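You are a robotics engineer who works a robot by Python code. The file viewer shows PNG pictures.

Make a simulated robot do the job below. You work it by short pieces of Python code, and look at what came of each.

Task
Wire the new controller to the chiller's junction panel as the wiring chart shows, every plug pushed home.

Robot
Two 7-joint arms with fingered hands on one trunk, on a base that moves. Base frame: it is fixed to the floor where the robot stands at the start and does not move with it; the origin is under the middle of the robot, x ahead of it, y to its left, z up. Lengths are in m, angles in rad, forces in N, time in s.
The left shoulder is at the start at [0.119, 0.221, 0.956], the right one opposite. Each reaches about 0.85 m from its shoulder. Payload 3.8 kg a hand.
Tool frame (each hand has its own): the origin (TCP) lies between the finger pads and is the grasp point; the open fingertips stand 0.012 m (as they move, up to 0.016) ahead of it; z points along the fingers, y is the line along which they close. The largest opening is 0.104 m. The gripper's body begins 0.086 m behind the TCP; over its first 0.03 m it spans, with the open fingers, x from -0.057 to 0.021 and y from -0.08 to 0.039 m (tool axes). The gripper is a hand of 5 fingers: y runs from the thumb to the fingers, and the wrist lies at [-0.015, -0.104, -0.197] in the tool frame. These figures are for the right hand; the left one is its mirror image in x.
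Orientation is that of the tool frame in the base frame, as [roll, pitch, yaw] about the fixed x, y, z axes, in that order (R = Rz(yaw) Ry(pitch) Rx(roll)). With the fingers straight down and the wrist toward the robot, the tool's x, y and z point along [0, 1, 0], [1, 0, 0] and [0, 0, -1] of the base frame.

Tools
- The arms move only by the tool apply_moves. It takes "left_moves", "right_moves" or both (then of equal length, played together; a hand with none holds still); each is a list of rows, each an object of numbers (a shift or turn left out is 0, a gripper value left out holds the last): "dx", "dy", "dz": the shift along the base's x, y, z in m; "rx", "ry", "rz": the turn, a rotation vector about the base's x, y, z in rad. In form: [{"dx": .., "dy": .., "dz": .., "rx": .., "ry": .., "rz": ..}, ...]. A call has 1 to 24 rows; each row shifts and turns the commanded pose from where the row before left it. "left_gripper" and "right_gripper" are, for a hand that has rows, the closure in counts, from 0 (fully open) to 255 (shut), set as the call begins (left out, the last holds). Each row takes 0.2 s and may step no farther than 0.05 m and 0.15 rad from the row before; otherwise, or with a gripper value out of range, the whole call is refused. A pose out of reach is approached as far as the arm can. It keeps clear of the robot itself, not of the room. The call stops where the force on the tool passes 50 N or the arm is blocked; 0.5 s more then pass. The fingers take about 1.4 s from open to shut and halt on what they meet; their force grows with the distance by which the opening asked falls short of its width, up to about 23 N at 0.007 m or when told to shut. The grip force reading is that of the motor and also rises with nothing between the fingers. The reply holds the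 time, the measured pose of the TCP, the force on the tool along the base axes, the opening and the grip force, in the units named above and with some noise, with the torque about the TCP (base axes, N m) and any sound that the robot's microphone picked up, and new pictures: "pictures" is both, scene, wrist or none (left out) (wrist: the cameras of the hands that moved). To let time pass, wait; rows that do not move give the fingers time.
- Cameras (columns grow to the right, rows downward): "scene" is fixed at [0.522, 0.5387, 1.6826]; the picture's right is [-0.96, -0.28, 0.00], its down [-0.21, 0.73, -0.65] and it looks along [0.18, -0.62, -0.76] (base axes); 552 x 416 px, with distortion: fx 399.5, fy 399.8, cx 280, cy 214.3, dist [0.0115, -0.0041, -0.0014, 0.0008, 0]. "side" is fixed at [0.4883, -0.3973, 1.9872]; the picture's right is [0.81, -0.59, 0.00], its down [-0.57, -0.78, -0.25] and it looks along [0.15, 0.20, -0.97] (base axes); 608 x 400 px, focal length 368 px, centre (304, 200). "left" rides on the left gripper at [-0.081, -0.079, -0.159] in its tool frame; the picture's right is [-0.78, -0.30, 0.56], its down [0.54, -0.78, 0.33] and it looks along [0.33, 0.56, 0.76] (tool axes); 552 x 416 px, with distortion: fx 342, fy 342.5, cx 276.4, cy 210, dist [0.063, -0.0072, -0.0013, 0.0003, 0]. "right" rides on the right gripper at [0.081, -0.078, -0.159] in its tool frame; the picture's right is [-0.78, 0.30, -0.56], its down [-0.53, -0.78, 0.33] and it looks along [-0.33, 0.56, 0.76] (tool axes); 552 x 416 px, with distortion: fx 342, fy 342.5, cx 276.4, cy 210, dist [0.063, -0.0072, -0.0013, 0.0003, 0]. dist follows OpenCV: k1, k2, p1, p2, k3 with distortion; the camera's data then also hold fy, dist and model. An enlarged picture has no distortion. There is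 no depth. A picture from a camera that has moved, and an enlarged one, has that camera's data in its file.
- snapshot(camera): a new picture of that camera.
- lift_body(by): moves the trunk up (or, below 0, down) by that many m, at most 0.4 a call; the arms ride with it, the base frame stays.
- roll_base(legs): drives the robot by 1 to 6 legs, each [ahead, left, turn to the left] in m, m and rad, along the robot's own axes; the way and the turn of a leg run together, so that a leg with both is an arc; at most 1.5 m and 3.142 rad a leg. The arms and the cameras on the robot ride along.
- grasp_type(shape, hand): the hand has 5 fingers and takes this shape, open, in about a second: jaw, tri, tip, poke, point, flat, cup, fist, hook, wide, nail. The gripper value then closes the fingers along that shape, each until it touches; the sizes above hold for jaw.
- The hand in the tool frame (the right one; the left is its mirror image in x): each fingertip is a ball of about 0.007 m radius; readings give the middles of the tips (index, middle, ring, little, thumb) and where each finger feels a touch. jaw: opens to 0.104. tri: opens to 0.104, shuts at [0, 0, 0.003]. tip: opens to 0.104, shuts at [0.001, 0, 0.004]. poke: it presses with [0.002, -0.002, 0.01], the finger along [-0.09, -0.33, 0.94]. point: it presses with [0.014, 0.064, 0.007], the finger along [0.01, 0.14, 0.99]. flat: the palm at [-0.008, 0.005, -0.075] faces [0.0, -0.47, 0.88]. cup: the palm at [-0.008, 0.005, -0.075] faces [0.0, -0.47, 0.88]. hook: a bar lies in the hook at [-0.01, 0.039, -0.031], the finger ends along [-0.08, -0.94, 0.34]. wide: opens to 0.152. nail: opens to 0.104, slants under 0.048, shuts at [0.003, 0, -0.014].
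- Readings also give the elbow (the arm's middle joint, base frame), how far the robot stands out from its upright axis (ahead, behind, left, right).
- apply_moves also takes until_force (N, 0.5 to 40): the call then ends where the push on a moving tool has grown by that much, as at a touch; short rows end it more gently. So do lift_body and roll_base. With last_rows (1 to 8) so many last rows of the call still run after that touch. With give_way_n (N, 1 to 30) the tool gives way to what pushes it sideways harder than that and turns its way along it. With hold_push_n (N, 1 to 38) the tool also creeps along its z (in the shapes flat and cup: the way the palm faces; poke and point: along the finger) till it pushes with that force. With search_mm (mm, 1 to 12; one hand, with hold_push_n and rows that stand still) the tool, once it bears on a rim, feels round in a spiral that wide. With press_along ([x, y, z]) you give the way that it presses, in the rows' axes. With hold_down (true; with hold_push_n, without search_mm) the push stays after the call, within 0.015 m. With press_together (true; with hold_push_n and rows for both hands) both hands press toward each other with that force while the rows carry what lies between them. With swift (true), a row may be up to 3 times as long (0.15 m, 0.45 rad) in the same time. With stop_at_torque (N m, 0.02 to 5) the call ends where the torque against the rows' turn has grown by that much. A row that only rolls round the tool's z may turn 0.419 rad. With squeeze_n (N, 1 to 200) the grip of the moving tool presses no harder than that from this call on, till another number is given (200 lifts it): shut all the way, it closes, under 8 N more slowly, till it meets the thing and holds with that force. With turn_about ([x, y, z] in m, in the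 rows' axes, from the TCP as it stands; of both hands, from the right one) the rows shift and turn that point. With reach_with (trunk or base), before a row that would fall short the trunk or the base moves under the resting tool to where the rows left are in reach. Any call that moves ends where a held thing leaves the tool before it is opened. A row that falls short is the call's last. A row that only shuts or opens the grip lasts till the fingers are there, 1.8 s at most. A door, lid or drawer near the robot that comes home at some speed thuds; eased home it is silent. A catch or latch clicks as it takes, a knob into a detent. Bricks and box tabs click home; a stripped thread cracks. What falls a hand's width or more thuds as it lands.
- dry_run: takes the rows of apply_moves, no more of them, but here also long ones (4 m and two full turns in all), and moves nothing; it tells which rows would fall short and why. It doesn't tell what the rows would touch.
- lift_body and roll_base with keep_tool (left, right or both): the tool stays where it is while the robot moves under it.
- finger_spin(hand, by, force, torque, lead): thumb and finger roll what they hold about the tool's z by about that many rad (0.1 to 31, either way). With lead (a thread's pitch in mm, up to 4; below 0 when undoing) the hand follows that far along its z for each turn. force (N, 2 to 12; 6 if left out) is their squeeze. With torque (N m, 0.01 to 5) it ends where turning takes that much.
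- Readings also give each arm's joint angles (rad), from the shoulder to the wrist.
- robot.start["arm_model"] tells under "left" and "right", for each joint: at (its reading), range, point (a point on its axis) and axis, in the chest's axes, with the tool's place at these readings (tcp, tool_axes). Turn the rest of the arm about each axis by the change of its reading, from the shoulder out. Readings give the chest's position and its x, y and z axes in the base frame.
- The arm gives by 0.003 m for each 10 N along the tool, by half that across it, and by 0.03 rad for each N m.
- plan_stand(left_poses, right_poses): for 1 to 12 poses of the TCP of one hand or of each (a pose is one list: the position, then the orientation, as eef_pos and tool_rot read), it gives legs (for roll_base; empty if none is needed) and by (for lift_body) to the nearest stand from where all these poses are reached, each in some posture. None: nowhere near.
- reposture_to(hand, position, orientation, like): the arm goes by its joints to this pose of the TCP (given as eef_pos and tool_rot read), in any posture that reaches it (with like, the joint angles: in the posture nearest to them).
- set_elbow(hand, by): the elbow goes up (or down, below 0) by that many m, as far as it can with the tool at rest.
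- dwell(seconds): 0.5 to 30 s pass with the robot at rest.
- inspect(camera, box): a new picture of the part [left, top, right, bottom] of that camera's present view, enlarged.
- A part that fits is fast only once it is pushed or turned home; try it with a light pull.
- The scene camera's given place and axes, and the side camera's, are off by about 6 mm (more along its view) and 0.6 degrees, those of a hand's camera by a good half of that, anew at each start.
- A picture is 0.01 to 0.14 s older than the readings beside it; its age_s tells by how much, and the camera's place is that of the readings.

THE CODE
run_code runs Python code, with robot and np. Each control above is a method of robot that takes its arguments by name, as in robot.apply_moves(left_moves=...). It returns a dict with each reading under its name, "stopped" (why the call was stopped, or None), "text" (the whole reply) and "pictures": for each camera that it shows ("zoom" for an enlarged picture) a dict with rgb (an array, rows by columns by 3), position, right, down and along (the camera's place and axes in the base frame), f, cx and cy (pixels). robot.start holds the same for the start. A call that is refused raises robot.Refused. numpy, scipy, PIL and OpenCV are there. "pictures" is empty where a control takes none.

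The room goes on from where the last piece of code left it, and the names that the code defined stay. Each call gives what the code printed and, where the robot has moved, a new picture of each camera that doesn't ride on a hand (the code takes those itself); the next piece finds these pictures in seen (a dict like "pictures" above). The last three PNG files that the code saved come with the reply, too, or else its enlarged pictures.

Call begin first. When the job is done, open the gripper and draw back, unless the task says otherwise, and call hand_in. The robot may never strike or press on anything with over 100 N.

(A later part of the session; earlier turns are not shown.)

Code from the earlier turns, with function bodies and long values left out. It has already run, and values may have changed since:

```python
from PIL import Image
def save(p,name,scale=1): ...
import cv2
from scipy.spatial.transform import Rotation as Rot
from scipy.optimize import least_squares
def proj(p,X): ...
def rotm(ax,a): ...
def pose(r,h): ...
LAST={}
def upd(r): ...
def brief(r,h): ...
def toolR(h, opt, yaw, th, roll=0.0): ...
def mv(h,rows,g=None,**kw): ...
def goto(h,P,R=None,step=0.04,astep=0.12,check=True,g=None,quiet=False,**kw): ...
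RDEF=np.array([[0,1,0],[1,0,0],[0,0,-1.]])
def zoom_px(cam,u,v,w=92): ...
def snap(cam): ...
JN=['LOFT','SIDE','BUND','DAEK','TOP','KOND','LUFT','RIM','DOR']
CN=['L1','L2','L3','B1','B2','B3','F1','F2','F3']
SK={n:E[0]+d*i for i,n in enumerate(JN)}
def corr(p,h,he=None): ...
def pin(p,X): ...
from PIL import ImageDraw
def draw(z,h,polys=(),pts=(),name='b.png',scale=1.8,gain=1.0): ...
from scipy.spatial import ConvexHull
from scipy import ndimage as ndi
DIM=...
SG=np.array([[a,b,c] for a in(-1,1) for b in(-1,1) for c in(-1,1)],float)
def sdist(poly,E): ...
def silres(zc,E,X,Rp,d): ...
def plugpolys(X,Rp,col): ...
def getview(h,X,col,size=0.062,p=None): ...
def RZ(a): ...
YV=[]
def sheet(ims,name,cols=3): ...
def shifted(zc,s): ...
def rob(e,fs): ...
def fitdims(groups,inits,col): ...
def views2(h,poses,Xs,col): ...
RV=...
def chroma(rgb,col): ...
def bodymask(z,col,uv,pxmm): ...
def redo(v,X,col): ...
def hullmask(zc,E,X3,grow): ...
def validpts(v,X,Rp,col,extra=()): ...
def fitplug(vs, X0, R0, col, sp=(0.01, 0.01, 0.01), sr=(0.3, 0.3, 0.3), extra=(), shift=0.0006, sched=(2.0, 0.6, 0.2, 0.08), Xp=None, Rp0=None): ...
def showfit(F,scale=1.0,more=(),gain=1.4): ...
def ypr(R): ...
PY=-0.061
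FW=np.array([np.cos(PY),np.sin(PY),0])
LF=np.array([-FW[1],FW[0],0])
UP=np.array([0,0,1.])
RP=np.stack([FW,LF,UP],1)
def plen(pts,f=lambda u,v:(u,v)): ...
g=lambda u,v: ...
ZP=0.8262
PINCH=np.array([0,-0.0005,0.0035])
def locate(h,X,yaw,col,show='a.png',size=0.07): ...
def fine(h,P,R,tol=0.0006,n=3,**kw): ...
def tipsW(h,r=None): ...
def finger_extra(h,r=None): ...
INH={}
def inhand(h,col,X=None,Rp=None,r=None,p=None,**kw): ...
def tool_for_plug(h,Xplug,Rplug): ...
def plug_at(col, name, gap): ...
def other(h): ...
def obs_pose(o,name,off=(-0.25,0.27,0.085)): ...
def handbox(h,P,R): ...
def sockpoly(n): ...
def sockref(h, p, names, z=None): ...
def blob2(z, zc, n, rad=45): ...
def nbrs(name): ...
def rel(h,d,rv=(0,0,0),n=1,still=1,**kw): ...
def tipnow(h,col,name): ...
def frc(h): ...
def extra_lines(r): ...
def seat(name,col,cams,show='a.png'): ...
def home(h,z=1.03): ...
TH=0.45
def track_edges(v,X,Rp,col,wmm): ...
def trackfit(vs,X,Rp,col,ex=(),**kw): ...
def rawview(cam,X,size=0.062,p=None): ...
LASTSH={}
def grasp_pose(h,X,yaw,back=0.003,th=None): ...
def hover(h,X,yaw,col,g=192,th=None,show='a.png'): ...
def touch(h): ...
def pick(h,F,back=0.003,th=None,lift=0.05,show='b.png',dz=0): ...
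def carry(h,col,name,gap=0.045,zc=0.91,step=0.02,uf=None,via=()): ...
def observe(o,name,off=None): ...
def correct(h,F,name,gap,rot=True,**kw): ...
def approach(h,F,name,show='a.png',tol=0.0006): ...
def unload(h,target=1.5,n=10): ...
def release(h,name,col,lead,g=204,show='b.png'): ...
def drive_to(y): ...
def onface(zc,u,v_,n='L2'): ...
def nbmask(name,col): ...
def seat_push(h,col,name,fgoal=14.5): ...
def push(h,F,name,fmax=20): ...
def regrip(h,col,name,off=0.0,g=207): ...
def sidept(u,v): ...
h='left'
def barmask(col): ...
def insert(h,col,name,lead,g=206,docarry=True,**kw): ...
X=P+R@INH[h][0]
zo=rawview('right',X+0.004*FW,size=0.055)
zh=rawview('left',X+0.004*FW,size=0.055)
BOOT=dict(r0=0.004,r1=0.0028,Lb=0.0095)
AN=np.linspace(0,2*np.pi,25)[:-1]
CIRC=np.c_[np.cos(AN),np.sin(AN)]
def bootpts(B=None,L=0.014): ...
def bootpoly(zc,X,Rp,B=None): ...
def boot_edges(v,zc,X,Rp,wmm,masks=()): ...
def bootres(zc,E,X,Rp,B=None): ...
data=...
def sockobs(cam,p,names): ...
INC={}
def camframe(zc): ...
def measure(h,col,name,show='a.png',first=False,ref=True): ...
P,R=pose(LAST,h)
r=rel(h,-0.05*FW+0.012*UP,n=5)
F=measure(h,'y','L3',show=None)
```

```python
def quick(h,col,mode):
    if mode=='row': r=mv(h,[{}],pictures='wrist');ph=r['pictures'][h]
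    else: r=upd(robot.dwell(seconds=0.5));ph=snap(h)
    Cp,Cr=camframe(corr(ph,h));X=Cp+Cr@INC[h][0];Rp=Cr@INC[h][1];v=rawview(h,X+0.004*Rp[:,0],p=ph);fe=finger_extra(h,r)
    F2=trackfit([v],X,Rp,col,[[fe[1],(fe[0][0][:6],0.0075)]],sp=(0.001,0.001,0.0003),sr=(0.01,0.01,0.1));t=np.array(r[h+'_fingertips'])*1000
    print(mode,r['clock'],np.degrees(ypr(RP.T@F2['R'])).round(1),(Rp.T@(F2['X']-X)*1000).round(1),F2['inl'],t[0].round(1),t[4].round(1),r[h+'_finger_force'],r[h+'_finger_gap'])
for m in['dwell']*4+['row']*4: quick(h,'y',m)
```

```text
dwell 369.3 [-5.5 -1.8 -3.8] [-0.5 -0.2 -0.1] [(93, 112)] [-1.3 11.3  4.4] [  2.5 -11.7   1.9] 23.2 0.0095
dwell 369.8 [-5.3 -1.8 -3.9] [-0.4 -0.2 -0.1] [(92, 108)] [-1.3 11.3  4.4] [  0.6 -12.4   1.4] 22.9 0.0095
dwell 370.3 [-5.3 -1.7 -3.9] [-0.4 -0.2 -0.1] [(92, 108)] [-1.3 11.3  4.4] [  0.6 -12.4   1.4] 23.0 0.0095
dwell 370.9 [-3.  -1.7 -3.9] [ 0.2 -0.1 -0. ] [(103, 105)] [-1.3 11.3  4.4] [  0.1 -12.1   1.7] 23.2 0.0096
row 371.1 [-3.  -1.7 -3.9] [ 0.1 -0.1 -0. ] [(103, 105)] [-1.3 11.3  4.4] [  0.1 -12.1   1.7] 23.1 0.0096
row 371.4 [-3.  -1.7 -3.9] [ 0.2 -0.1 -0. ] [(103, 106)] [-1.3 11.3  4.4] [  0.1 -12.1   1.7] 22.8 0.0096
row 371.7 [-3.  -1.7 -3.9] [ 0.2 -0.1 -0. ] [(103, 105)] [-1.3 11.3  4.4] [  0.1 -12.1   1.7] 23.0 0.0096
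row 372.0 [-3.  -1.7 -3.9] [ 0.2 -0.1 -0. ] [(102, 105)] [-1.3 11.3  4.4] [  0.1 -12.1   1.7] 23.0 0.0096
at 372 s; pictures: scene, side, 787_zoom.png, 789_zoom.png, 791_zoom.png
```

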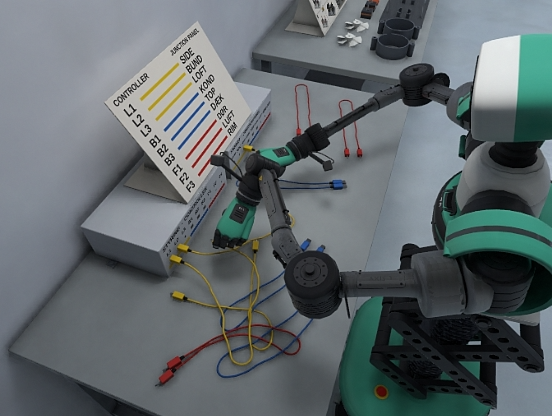

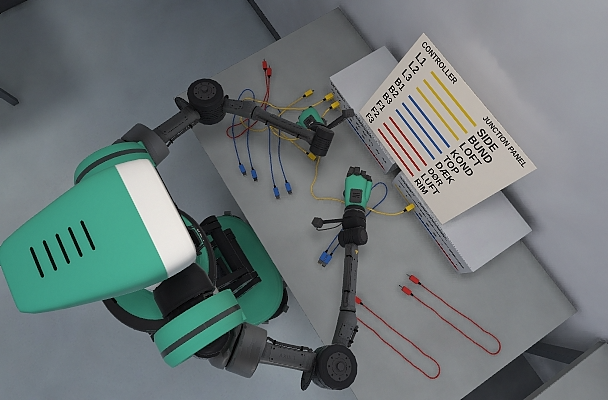

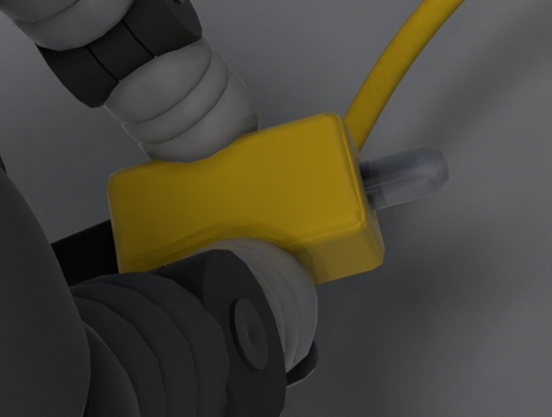

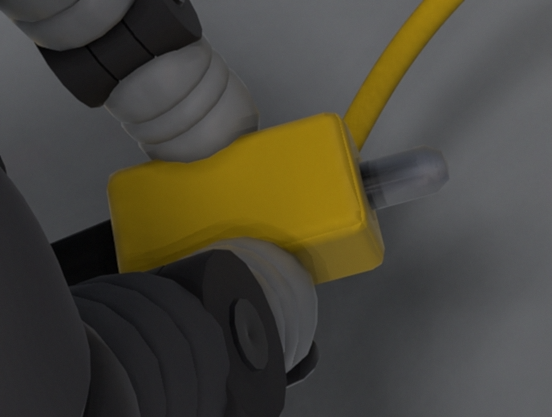

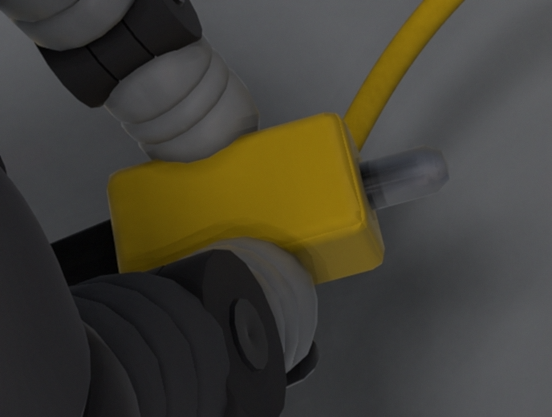

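```python
r=mv(h,[{},{},{}],g=255,squeeze_n=11);brief(r,h)
for m in['dwell']*3: quick(h,'y',m)
def approach(h,F,name,show='a.png',tol=0.0007):
    col=F['col']
    correct(h,F,name,0.025);F=measure(h,col,name,show=None)
    correct(h,F,name,0.011,rot=np.abs(F['ang'][:2]).max()>0.035 or (col=='b' and abs(F['ang'][2])>0.02),until_force=5);F=measure(h,col,name,show=None)
    for i,gap in enumerate((0.005,0.0035,0.002,0.002)):
        correct(h,F,name,gap,rot=False,until_force=4);F=measure(h,col,name,show=show)
        if np.linalg.norm(F['tip'][1:])<tol: break
    return F
F=measure(h,'y','L3',first=True,show=None);F=approach(h,F,'L3')
```

```text
t=373.1 left pos=[0.8407, 0.0056, 0.8916] rot=[3.127, 0.37, -3.137] F=[-0.1, 0.3, 0.0] gap=0.0119 ff=11.5 stop=None ['left_touch: [[-0.0003, 0.0074, 0.0025], -, -, -, [-0.002, -0.0081, 0.0033]]']
dwell 373.9 [ 6.3 -1.1 -4.1] [ 1.5 -0.1 -0. ] [(94, 108)] [-1.3 11.3  4.4] [ -2.4 -12.5   3.3] 11.1 0.0119
dwell 374.4 [ 4.6 -1.2 -4.1] [ 1.1 -0.1 -0. ] [(99, 111)] [-1.3 11.3  4.4] [ -1.4 -13.    2.5] 11.3 0.0116
dwell 374.9 [ 3.4 -1.3 -4. ] [ 0.8 -0.2 -0.1] [(102, 109)] [-1.3 11.3  4.4] [ -1.  -12.7   1.8] 10.7 0.0119
  tip [-71.35  -0.28  15.76] ypr [ 2.9 -2.  -4.8] [(57, 87), (61, 70), (112, 112)] inh [-0.2  0.   7.5] sh [-0.6  1.2  0.6] 2 [-0.  -0.1  1. ] 2
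  tip [-26.35   0.25   1.82] ypr [-1.5 -0.4 -4.5] [(63, 72), (31, 36), (120, 121)] inh [-1.  -0.6  7.5] sh [0.5 0.5 0.8] 2 [ 0.1 -0.1  1. ] 2
  tip [-11.28  -0.33  -1.21] ypr [-4.4 -0.8 -4.2] [(58, 68), (17, 24), (125, 127)] inh [-1.1  0.5  9. ] sh [-0.1  0.8  0.1] 0 [-0.1 -0.1  1. ] 2
  tip [-4.81 -1.27  0.45] ypr [-3.3 -0.7 -4. ] [(46, 67), (0, 0), (122, 122)] inh [-0.5 -1.7  7.3] sh [0.3 0.8 1.3] 0 [-0.1 -0.2  1. ] 2
  tip [-2.61  1.51  0.38] ypr [-1.  -1.4 -3.8] [(43, 66), (0, 0), (114, 123)] inh [-1.5 -0.9  8.4] sh [-0.1  0.5 -0.4] 0 [ 0.  -0.1  1. ] 2
  tip [-2.23 -0.12 -0.66] ypr [-2.9 -1.5 -3.4] [(45, 66), (0, 0), (123, 125)] inh [-0.2 -1.3  9. ] sh [-0.5  1.3  0.9] 0 [ 0.1 -0.1  1. ] 1
at 400 s; pictures: scene, side, a.png
```

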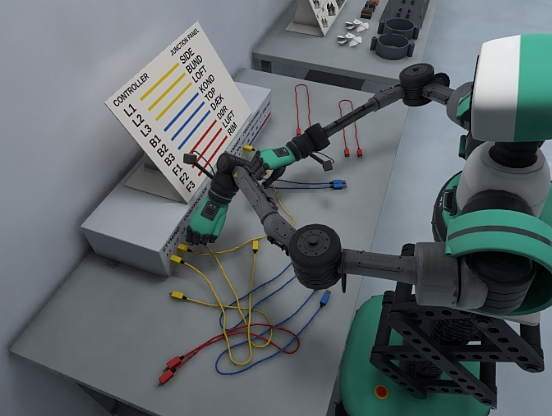

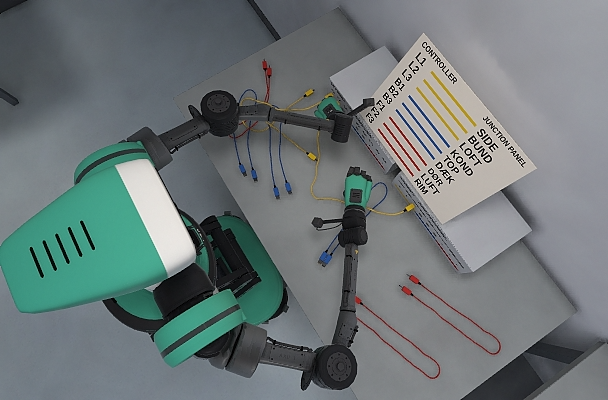

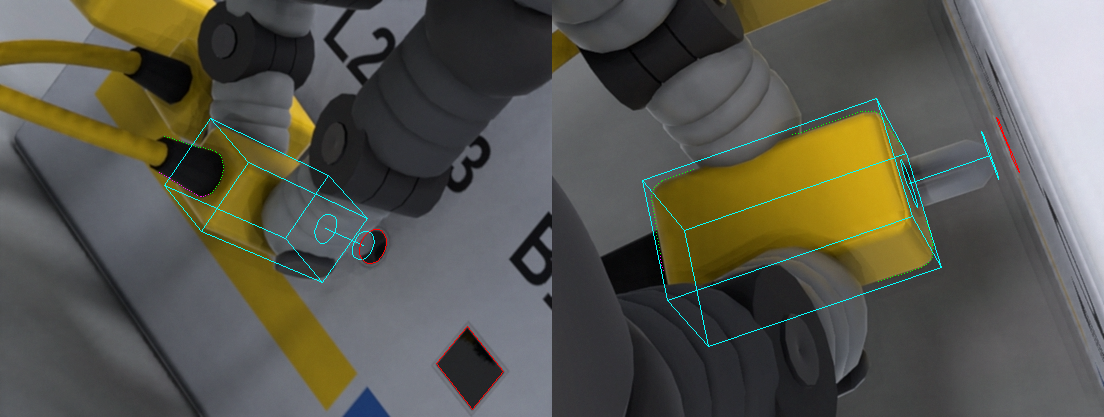

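```python
def push(h,F,name,fmax=20):
    col=F['col']
    if np.linalg.norm(F['tip'][1:])>0.0005: rel(h,RP@np.array([0.0005,-0.7*F['tip'][1],-0.7*F['tip'][2]]),still=1)
    snapd=False;log=[];hard=False
    for i in range(28):
        r=rel(h,0.002*FW,n=2,still=2,until_force=8);t=tipnow(h,col,name)[0];f=frc(h);ex=extra_lines(r)
        log.append(f"{t[0]:.1f}:{-f[0]:.0f}"+(f"({f[1]:.0f},{f[2]:.0f})" if np.abs(f[1:]).max()>2.5 else '')+(' '+str(ex) if ex else ''))
        if any('heard' in e for e in ex): snapd=True;break
        if f[0]<-fmax or (t[0]<2.5 and f[0]<-5) or (r['stopped'] and 'left the tool' in r['stopped']): break
        if not hard and t[0]>3: mv(h,[{}],g=255,squeeze_n=200);hard=True
    if snapd: log+=seat_push(h,col,name,fgoal=max(14.5,-frc(h)[0]+3))
    print('push',' | '.join(log),'grip',LAST[h+'_finger_gap'],LAST[h+'_finger_force']);return snapd
ok=push(h,F,'L3')
if ok: release(h,'L3','y','Y1',g=206)
else: F=measure(h,'y','L3',first=True)
```

```text
push -1.1:0 | 1.8:2 | 3.3:4 | 4.2:5 | 4.7:9 | 6.5:12 | 6.4:16 | 10.0:13 | 10.4:16 | 13.7:16(3,4) | 14.5:18 | 16.3:17 | 18.0:19(0,4) | 20.9:21 grip 0.0077 22.8
  tip [19.02 -0.13  2.59] ypr [-1.4 -2.4 -4.3] [(0, 0), (7, 16), (1, 4)] inh [ 1.6 -0.2  8.2] sh [-0.5  1.1  0.6] 0 [ 0.  -0.4  0.1] 1
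at 417 s; pictures: scene, side, a.png
```

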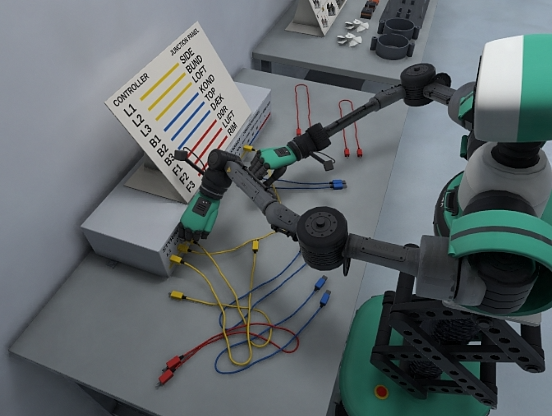

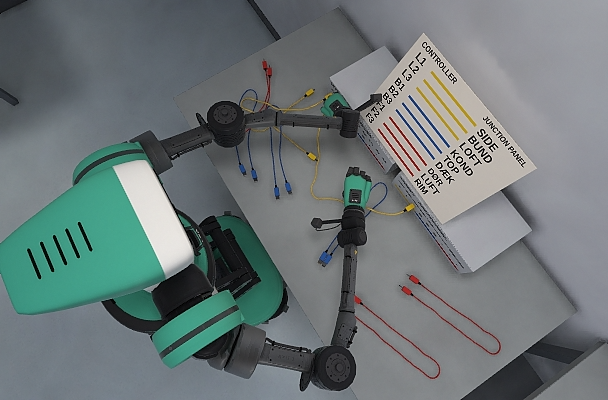

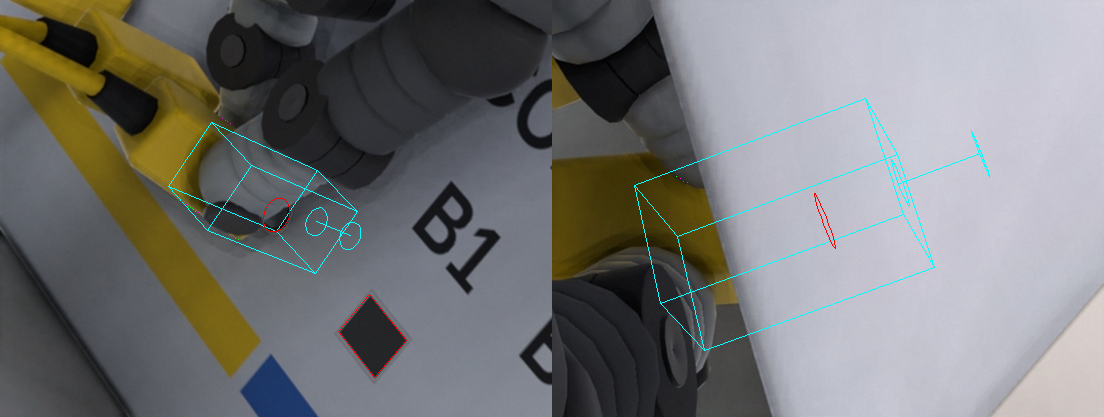

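```python
unload(h,target=0.0);r=mv(h,[{}],g=206);r=mv(h,[{}]);print(frc(h),touch(h))
r=rel(h,0.014*UP-0.003*FW,n=4,still=0,until_force=5);brief(r,h)
r=rel(h,UP*0.016-0.045*FW,n=3,still=1)
Fs=seat('L3','y',['right','left'])
```

```text
unload [-13.1, -7.8, -3.6, -2.1, 0.2] [0.2 1.2 3.3]
[-0.4297  0.4747 -0.5   ] []
t=423.7 left pos=[0.9255, 0.002, 0.891] rot=[3.126, 0.335, 3.099] F=[-0.5, 0.8, 0.9] gap=0.0235 ff=0.1 stop=None 
seat L3 off (fwd,left,up) mm [-5.92  2.03 -0.42] ang [-6.6  0.2  3.8] [(57, 337), (186, 227)]
at 425 s; pictures: scene, side, a.png
```

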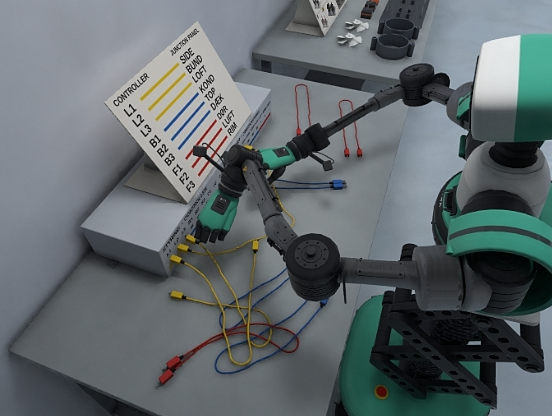

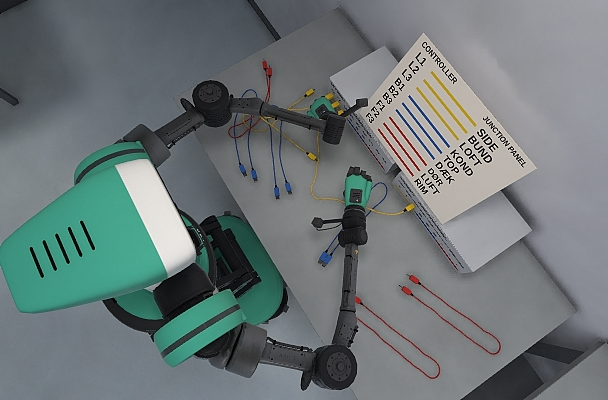

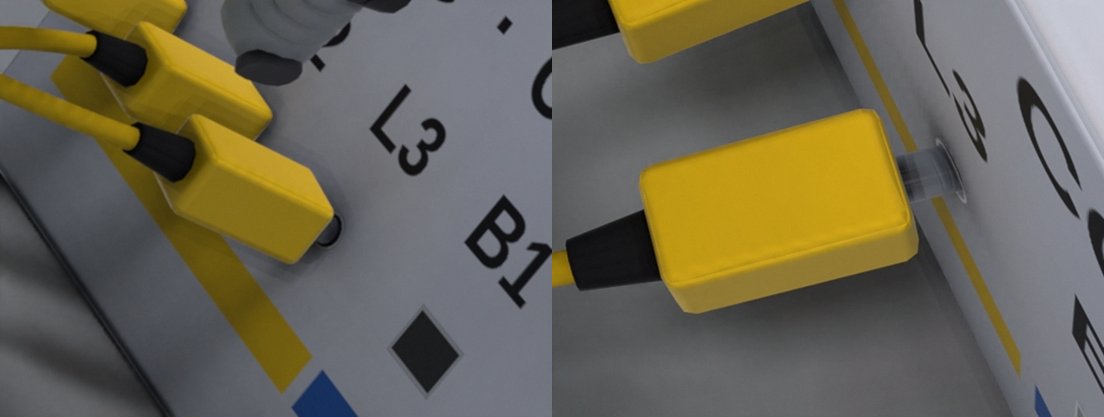

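```python
def regrip2(h,Fs,name,g=205,back=0.005):
    mv(h,[{}],g=g);yaw=ypr(Fs['R'])[0];X=Fs['X'];R=toolR(h,'A',yaw,TH);P=X-back*Fs['R'][:,0]-R@PINCH
    goto(h,P+0.022*UP,R,step=0.01,quiet=True);fine(h,P+0.022*UP,R,n=2);r=goto(h,P,R,step=0.004,until_force=4,quiet=True);r=mv(h,[{},{}])
    e=(pose(LAST,h)[0]-P);print(' regrip err',(e@RP*1000).round(1),frc(h).round(1),touch(h))
    if np.linalg.norm(e)>0.001: r=rel(h,-e,still=1,until_force=3);print('  ',((pose(LAST,h)[0]-P)@RP*1000).round(1),touch(h))
    r=mv(h,[{}],g=255,squeeze_n=11);r=mv(h,[{},{},{}]);P,R=pose(r,h);INH[h]=(R.T@(X-P),R.T@Fs['R']);print(' closed',r[h+'_finger_gap'],r[h+'_finger_force'],frc(h).round(1),touch(h))
regrip2(h,Fs,'L3')
F=measure(h,'y','L3',first=True)
```

```text
regrip err [-1.4 -0.8  1.2] [-0.8 -3.1  2.2] ['left_touch: [[0.0016, 0.0273, -0.0008], -, -, -, -]']
   [-0.7 -1.4  1.9] ['left_touch: [[0.0007, 0.027, -0.0025], -, -, -, -]']
 closed 0.0116 11.0 [-0.6  0.7  0.7] ['left_touch: [[-0.0016, 0.0063, 0.0044], -, -, -, [-0.0005, -0.0095, 0.0019]]']
  tip [ 3.82 -0.58  0.87] ypr [-8.3 -4.3  3.2] [(51, 65), (28, 31), (134, 134)] inh [-4.4 -1.   5.8] sh [ 0.1  0.1 -0.3] 1 [-0.1 -0.5 -0.5] 1
at 433 s; pictures: scene, side, a.png
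```

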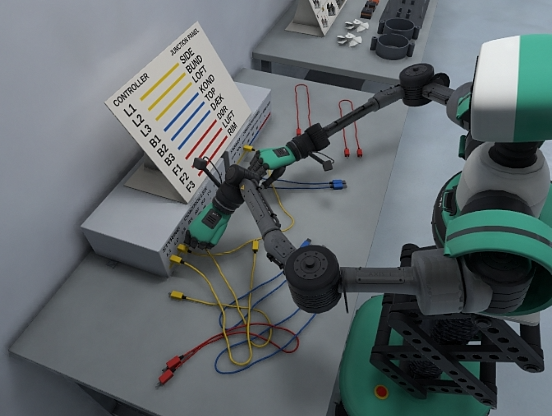

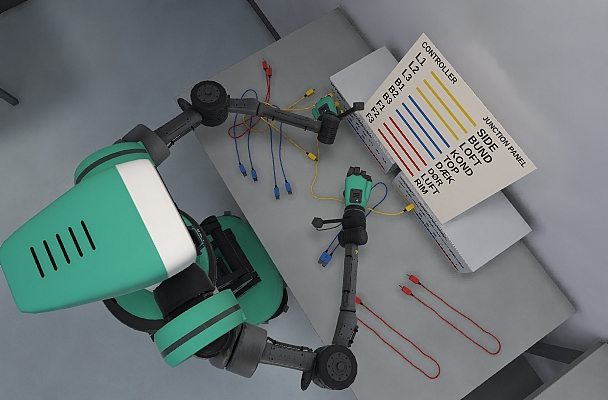

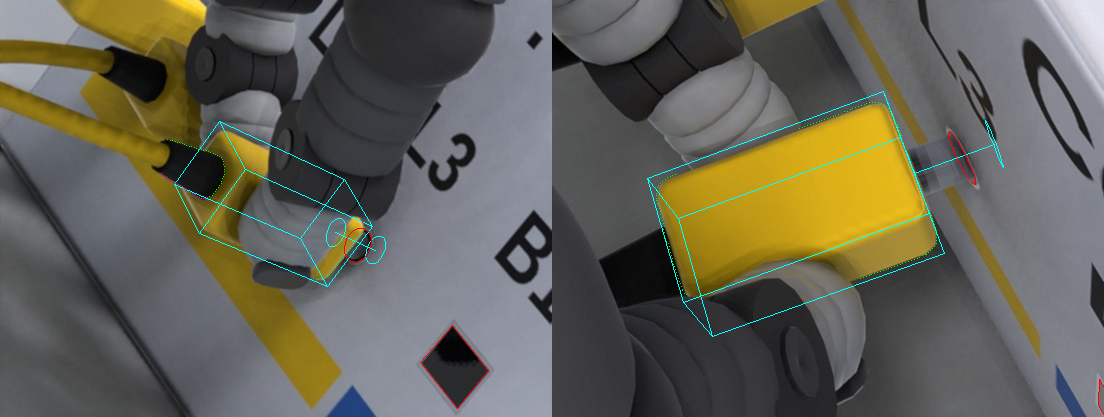

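```python
for i in range(3):
    correct(h,F,'L3',-F['tip'][0],rot=True);print(frc(h).round(1));F=measure(h,'y','L3',first=True)
    if np.abs(F['ang'][:2]).max()<0.03: break
def push(h,F,name,fmax=17):
    col=F['col'];Lp=DIM[col]['Lp']*1000
    if np.linalg.norm(F['tip'][1:])>0.0005 and F['tip'][0]<0: rel(h,RP@np.array([0.0005,-0.7*F['tip'][1],-0.7*F['tip'][2]]),still=1)
    snapd=False;log=[];hard=False;chk=False
    for i in range(28):
        r=rel(h,0.002*FW,n=2,still=2,until_force=8);t=tipnow(h,col,name)[0];f=frc(h);ex=extra_lines(r)
        log.append(f"{t[0]:.1f}:{-f[0]:.0f}"+(f"({f[1]:.0f},{f[2]:.0f})" if np.abs(f[1:]).max()>2.5 else '')+(' '+str(ex) if ex else ''))
        if any('heard' in e for e in ex): snapd=True;break
        if f[0]<-fmax or (t[0]<2.5 and f[0]<-5) or t[0]>Lp+4 or(r['stopped'] and 'left the tool' in r['stopped']): break
        if not hard and t[0]>3: mv(h,[{}],g=255,squeeze_n=200);hard=True
    if snapd: log+=seat_push(h,col,name,fgoal=min(17,max(14.5,-frc(h)[0]+3)))
    print('push',' | '.join(log),'grip',LAST[h+'_finger_gap'],LAST[h+'_finger_force']);return snapd
if np.abs(F['ang'][:2]).max()<0.05:
    ok=push(h,F,'L3')
    if ok: release(h,'L3','y','Y1',g=206)
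    else: F=measure(h,'y','L3',first=True)
```

```text
[ 1.4  0.5 -0.3]
  tip [ 3.38 -0.28  0.65] ypr [-0.2 -2.8  1.6] [(52, 63), (4, 4), (133, 133)] inh [-3.5 -1.3  5.5] sh [-0.3  0.5 -0.2] 0 [-0.2 -0.5 -0.6] 1
[1.4 0.8 0. ]
  tip [ 2.7  -0.17  0.13] ypr [ 0.5 -0.8  1.3] [(45, 62), (5, 6), (127, 129)] inh [-2.5 -0.4  5.1] sh [ 0.3 -0.1 -0.5] 0 [-0.3 -0.6 -0.5] 1
push 3.5:4 | 4.2:7 | 5.7:10 | 6.4:12 | 9.0:10 ['heard: snap'] | 9.3:13 | 10.4:16 grip 0.0081 23.2
 unload [-9.8, -4.2, -0.6, 1.0, 3.3] [ 3.3 -1.   1.1]
 open 0.0193 [-0.2 -0.   0.2] [] []
seat L3 off (fwd,left,up) mm [ 0.33 -0.11 -0.3 ] ang [ 0.4 -0.3 -0.1] [(83, 372), (207, 226)]
at 452 s; pictures: scene, side, a.png, b.png
```

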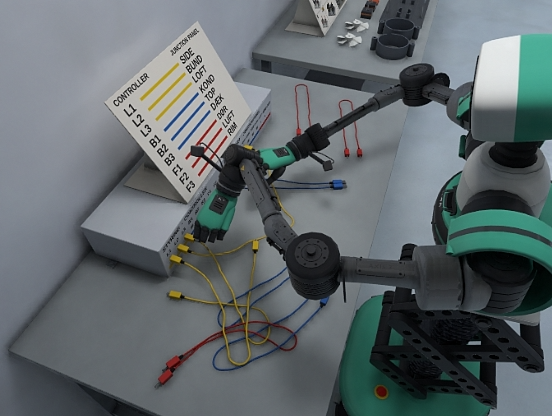

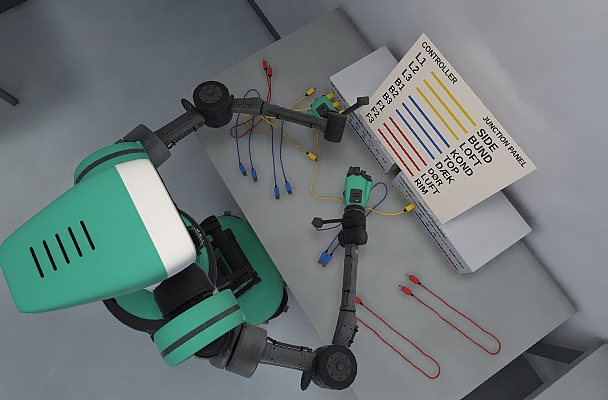

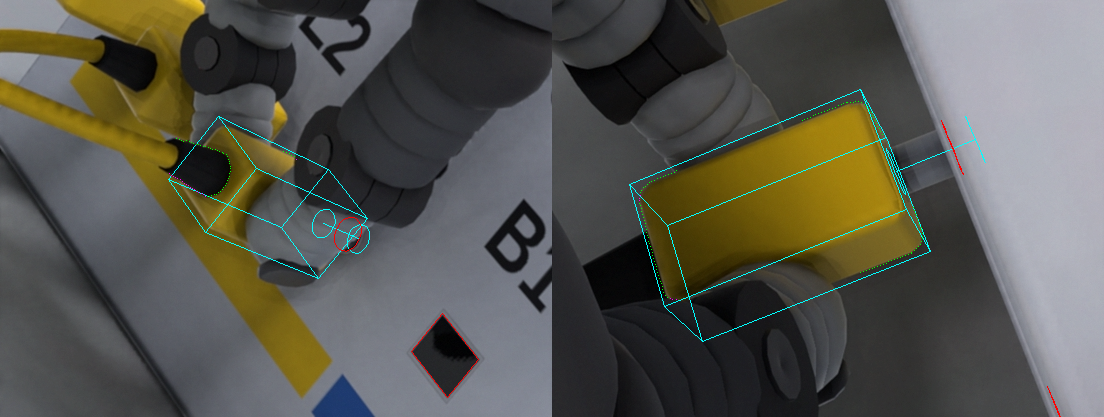

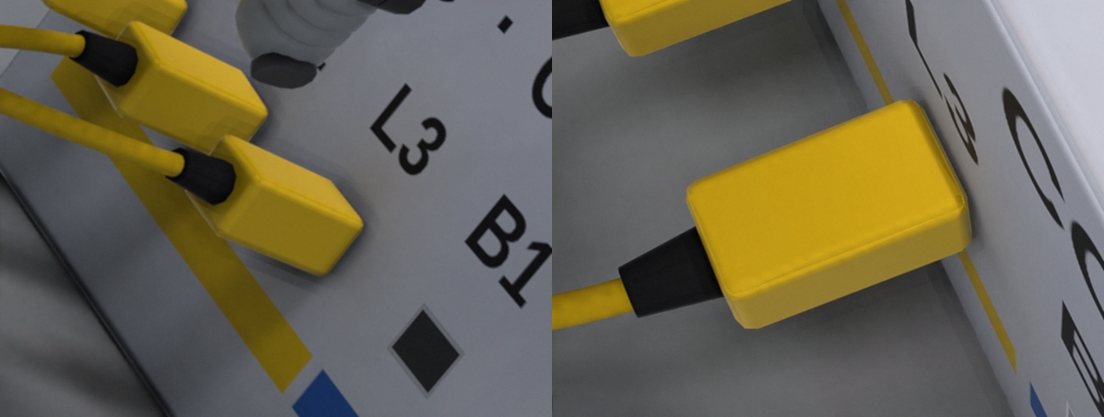

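```python
def home(h,z=1.04):
    s=1 if h=='left' else -1;P0,R0=pose(LAST,h);by=LAST['robot x, y, heading'][1]
    P1=P0.copy();P1[2]=max(P0[2],0.95);P1[0]=min(P0[0],0.80)
    if np.linalg.norm(P1-P0)>0.005: goto(h,P1,R0,quiet=True)
    return goto(h,[0.66,by+s*0.42,z],RZ(PY+s*0.2)@rotm([0,1,0],-0.1)@RDEF,quiet=True)
def topmap(x0=0.48,x1=0.98,y0=-0.45,y1=0.42,cam='side',res=0.0007,name='a.png'):
    # top-down mosaic of the table from enlarged pictures; right = -y, up = +x
    ys=np.arange(y1,y0,-res);xs=np.arange(x1,x0,-res);Y,X=np.meshgrid(ys,xs);G=np.stack([X,Y,np.full_like(X,0.825)],-1);out=np.zeros(X.shape+(3,),'float32');best=np.full(X.shape,-1.0)
    p=snap(cam);off=np.array([0.009,0.001,0]) if cam=='side' else np.zeros(3)
    for yc in np.arange(y1-0.13,y0,-0.24):
        for xc in np.arange(x1-0.12,x0,-0.24):
            uv=proj(p,[xc,yc,0.825])[0];z=zoom_px(cam,uv[0],uv[1],175);q,dep=pin(z,(G+off).reshape(-1,3));q=q.reshape(X.shape+(2,)).astype('float32');H,W=z['rgb'].shape[:2]
            m=np.minimum(np.minimum(q[...,0],W-1-q[...,0]),np.minimum(q[...,1],H-1-q[...,1]));im=cv2.remap(np.asarray(z['rgb']).astype('float32'),q[...,0],q[...,1],cv2.INTER_LINEAR)
            k=(m>best)&(m>0);out[k]=im[k];best[k]=m[k]
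    im=Image.fromarray(np.clip(out*1.45,0,255).astype('uint8'));d=ImageDraw.Draw(im)
    for y in np.arange(np.ceil(y0*10)/10,y1,0.1): u=(y1-y)/res;d.line([u,im.height-8,u,im.height],fill='white');d.text((u-10,im.height-20),f'{y:.1f}',fill='white')
    for x in np.arange(np.ceil(x0*10)/10,x1,0.1): v=(x1-x)/res;d.line([0,v,8,v],fill='white');d.text((10,v-5),f'{x:.1f}',fill='white')
    im.save(name);globals()['MAP']=lambda u,v:np.array([x1-v*res,y1-u*res])
r=home('right');r=home('left');topmap()
```

```text
at 460 s; pictures: scene, side, a.png
```

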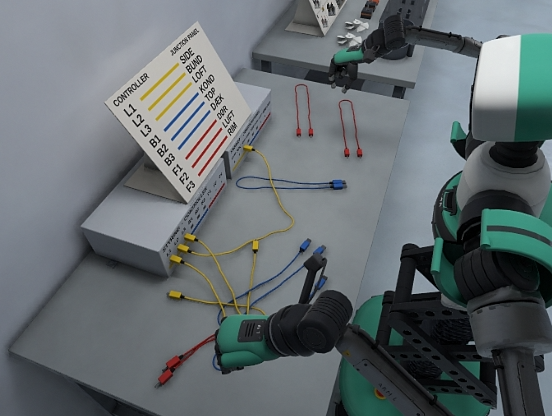

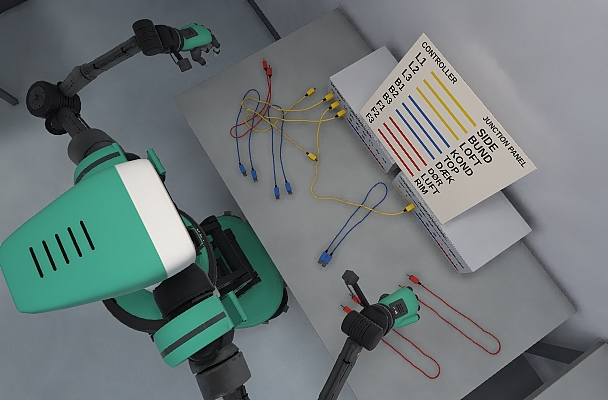

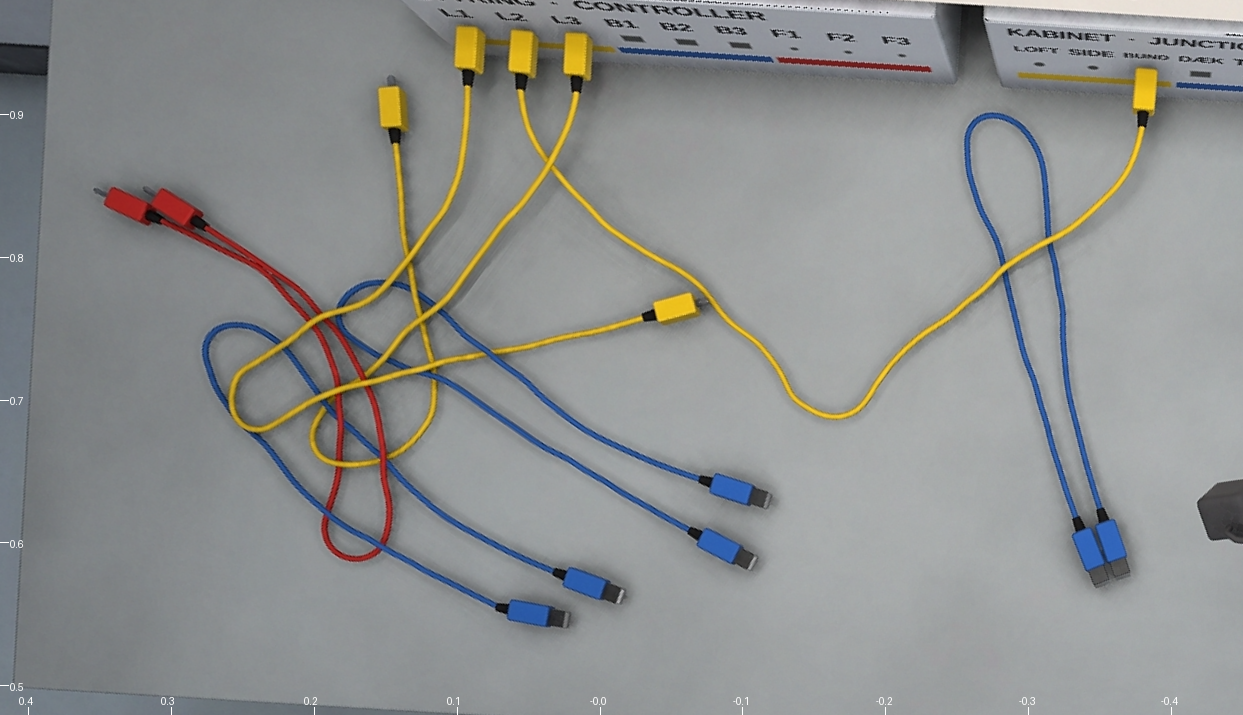

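```python
def pick(h,F,back=0.0045,th=None,lift=0.05,show=None,sq=11,side=0.0):
    col=F['col'];yaw=ypr(F['R'])[0];P,R=grasp_pose(h,F['X'],yaw,back,th);P=P+side*np.array([-np.sin(yaw),np.cos(yaw),0])
    goto(h,P+[0,0,0.016],R,step=0.015,quiet=True);e=fine(h,P+[0,0,0.016],R,n=2)
    r=goto(h,P+[0,0,0.001],R,step=0.004,until_force=4,quiet=True);r=mv(h,[{},{}])
    e=pose(LAST,h)[0]-P;log=f' down err {(e*1000).round(1)}'
    if e[2]>0.004 and r[h+'_contact_force'][2]>2: print(log,touch(h));raise RuntimeError('blocked on the way down')
    for i in range(6):
        e=pose(LAST,h)[0]-P
        if touch(h) or e[2]<-0.0025: break
        d=np.array([-0.6*e[0],-0.6*e[1],-0.001]) if i==0 else np.array([0,0,-0.001]);r=rel(h,d,still=1)
    print(log,'->',((pose(LAST,h)[0]-P)*1000).round(1),LAST[h+'_contact_force'],touch(h))
    if LAST[h+'_contact_force'][2]>2.5: rel(h,[0,0,0.0008])
    r=mv(h,[{}],g=255,squeeze_n=sq);r=mv(h,[{},{}])
    P,R=pose(r,h);t=np.array(r[h+'_fingertips']);Xt=R.T@(F['X']-P);Xt[1]=(t[0,1]+t[4,1])/2+0.0005
    INH[h]=(Xt,R.T@RZ(yaw));INC.pop(h,None)
    r=mv(h,[dict(dz=0.005)]*4+[dict(dz=(lift-0.02)/3)]*3+[{}],pictures='wrist')
    if r['stopped']: brief(r,h)
    P,R=pose(r,h);X=P+R@INH[h][0];Rp=R@INH[h][1];v=rawview(h,X+0.004*Rp[:,0],p=r['pictures'][h]);fe=finger_extra(h,r)
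    F2=trackfit([v],X,Rp,col,[[fe[1],(fe[0][0][:6],0.0075)]],sp=(0.003,0.001,0.001),sr=(0.05,0.05,0.1))
    INH[h]=(R.T@(F2['X']-P),R.T@F2['R']);print(' in hand',(INH[h][0]*1000).round(1),np.degrees(ypr(F2['R'])).round(1),F2['inl'],'grip',r[h+'_finger_gap'],r[h+'_finger_force'])
    if show: showfit(F2,1.0)[0].save(show)
    return F2
def push(h,F,name,fmax=17,show='a.png'):
    col=F['col'];Lp=DIM[col]['Lp']*1000
    if np.linalg.norm(F['tip'][1:])>0.0005 and F['tip'][0]<0: rel(h,RP@np.array([0.0005,-0.7*F['tip'][1],-0.7*F['tip'][2]]),still=1)
    snapd=False;log=[];hard=False;nchk=0
    for i in range(30):
        r=rel(h,0.002*FW,n=2,still=2,until_force=8);t=tipnow(h,col,name)[0];f=frc(h);ex=extra_lines(r)
        log.append(f"{t[0]:.1f}:{-f[0]:.0f}"+(f"({f[1]:.0f},{f[2]:.0f})" if np.abs(f[1:]).max()>2.5 else '')+(' '+str(ex) if ex else ''))
        if any('heard' in e for e in ex): snapd=True;break
        if f[0]<-fmax or (t[0]<2.5 and f[0]<-5) or t[0]>Lp+4 or(r['stopped'] and 'left the tool' in r['stopped']): break
        if not hard and t[0]>3:
            mv(h,[{},{}],g=255,squeeze_n=200);hard=True
            for k in range(2):
                F=measure(h,col,name,first=True,show=show)
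                if F['inl'][2][0]<60 or np.abs(F['ang'][:2]).max()<0.05 or F['tip'][0]<0.0015: break
                correct(h,F,name,-F['tip'][0],rot=True);log.append('sq')
    if snapd: log+=seat_push(h,col,name,fgoal=min(17,max(14.5,-frc(h)[0]+3)))
    print('push',' | '.join(log),'grip',LAST[h+'_finger_gap'],LAST[h+'_finger_force']);return snapd
def insert(h,col,name,lead,g=206,docarry=True,dopush=True,**kw):
    if docarry: carry(h,col,name,gap=0.055,**kw)
    observe(other(h),name);LASTSH.clear()
    F=measure(h,col,name,show=None,first=True);F=approach(h,F,name);globals()['FI']=F
    if np.linalg.norm(F['tip'][1:])>0.0012 or F['inl'][-1][0]<0.75*F['inl'][-1][1]: print('NOT aligned');return False
    if not dopush: return False
    ok=push(h,F,name,show=None)
    if ok: release(h,name,col,lead,g=g)
    else: globals()['FI']=measure(h,col,name,first=True,show='b.png')
    return ok
def mapyaw(a,b): d=MAP(*b)-MAP(*a);return float(np.arctan2(d[1],d[0]))
h='left';F=hover(h,MAP(732,489),mapyaw((706,481),(765,499)),'b',show='c.png')
F2=pick(h,F)
ok=insert(h,'b','B1','BB',zc=0.92,step=0.015,dopush=False)
```

```text
plug [ 0.6396 -0.09    0.8258] ypr [-1.8797  0.0021  0.0075] [(175, 189)]
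 down err [ 1.2 -0.8 -0.8] -> [ 0.6  1.7 -0.7] [0.0, -0.1, 0.6] ['left_touch: [-, -, -, -, [0.0036, -0.0254, 0.0072]]']
 in hand [-3.4  1.8  8.9] [-108.8    0.4    1. ] [(75, 75)] grip 0.0134 5.2
t=481.5 left pos=[0.8448, -0.0303, 0.8751] rot=[-3.125, 0.459, 3.101] F=[0.1, -0.1, -0.5] gap=0.0122 ff=5.4 stop=None ['left_touch: [[-0.0006, 0.0086, 0.0039], -, -, -, [-0.0005, -0.0071, 0.0028]]']
  tip [-55.33  -0.88   1.69] ypr [-0.8 -2.9 -0.6] [(56, 80), (65, 67), (112, 112)] inh [-5.1  0.2  8.1] sh [0.4 1.  0.2] 2 [-0.4 -0.2 -0.2] 2
  tip [-25.07  -0.52   0.44] ypr [-0.3 -0.5  0.2] [(46, 70), (29, 29), (106, 109)] inh [-3.9  1.3  8.5] sh [0.2 0.8 0.7] 2 [-0.4 -0.2 -0.2] 2
  tip [-10.57  -0.21   0.97] ypr [-0.4 -0.9  0. ] [(49, 66), (35, 35), (105, 107)] inh [-4.4 -0.2  9. ] sh [0.4 0.2 0.1] 2 [-0.4 -0.2 -0.1] 2
  tip [-4.32  0.33  0.3 ] ypr [-0.6 -1.3  0.2] [(46, 63), (28, 29), (106, 108)] inh [-4.3 -0.3  8.6] sh [-0.3 -0.2  0.1] 1 [-0.6 -0.3  0. ] 1
at 491 s; pictures: scene, side, c.png, a.png
```

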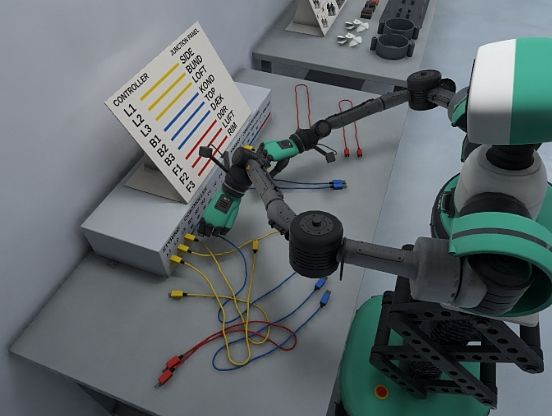

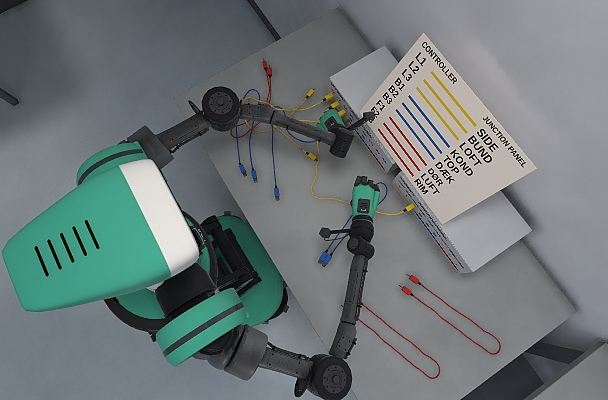

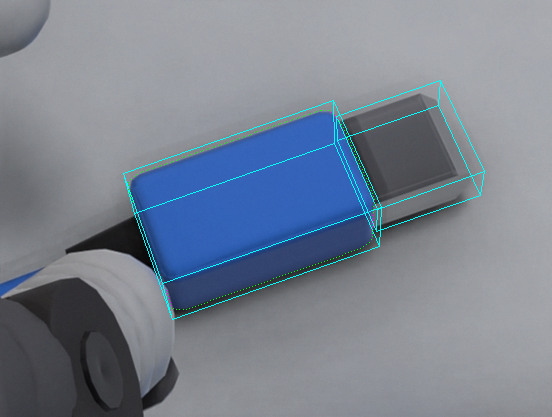

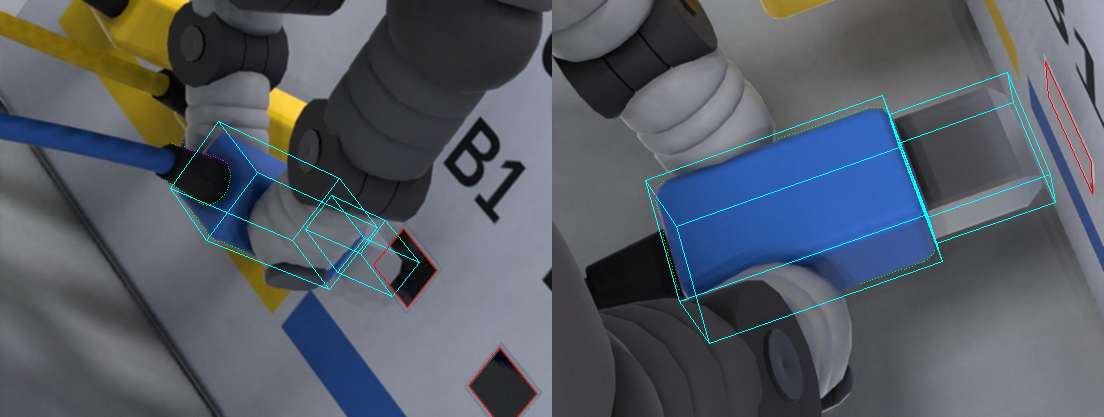

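```python
DIM['b']['wp']=0.012
ok=push(h,FI,'B1',show=None)
if ok: release(h,'B1','b','BB',g=206)
else: FI=measure(h,'b','B1',first=True)
```

```text
tip [ 4.85 -0.9   2.01] ypr [-1.3 -4.  -0.6] [(48, 65), (31, 32), (110, 110)] inh [-4.3 -0.4  8.1] sh [-0.1  0.9  0.7] 1 [-0.7 -0.4 -0.1] 1
  tip [ 4.23 -1.15  2.5 ] ypr [-0.6 -4.7  0.5] [(49, 63), (23, 23), (107, 109)] inh [-4.2  0.1  5.4] sh [0.3 0.7 1.2] 0 [-0.8 -0.4  0. ] 1
push -3.1:-0 | -0.6:-1 | 1.2:-0 | 2.1:-0 | 4.5:2 | sq | sq | 4.8:3 | 4.5:5 | 7.3:6 | 8.3:8 | 11.3:11 | 12.7:9 ['heard: snap'] | 14.2:12 | 14.3:14 | 15.1:17 grip 0.0102 23.6
 unload [-10.2, -4.8, 0.2, 2.6] [ 2.6 -1.8  0.4]
 open 0.0182 [-0.1 -0.6 -0.1] [] []
seat B1 off (fwd,left,up) mm [ 0.55 -0.13 -0.14] ang [ 1.   0.5 -1.8] [(90, 109), (169, 177)]
at 517 s; pictures: scene, side, b.png
```

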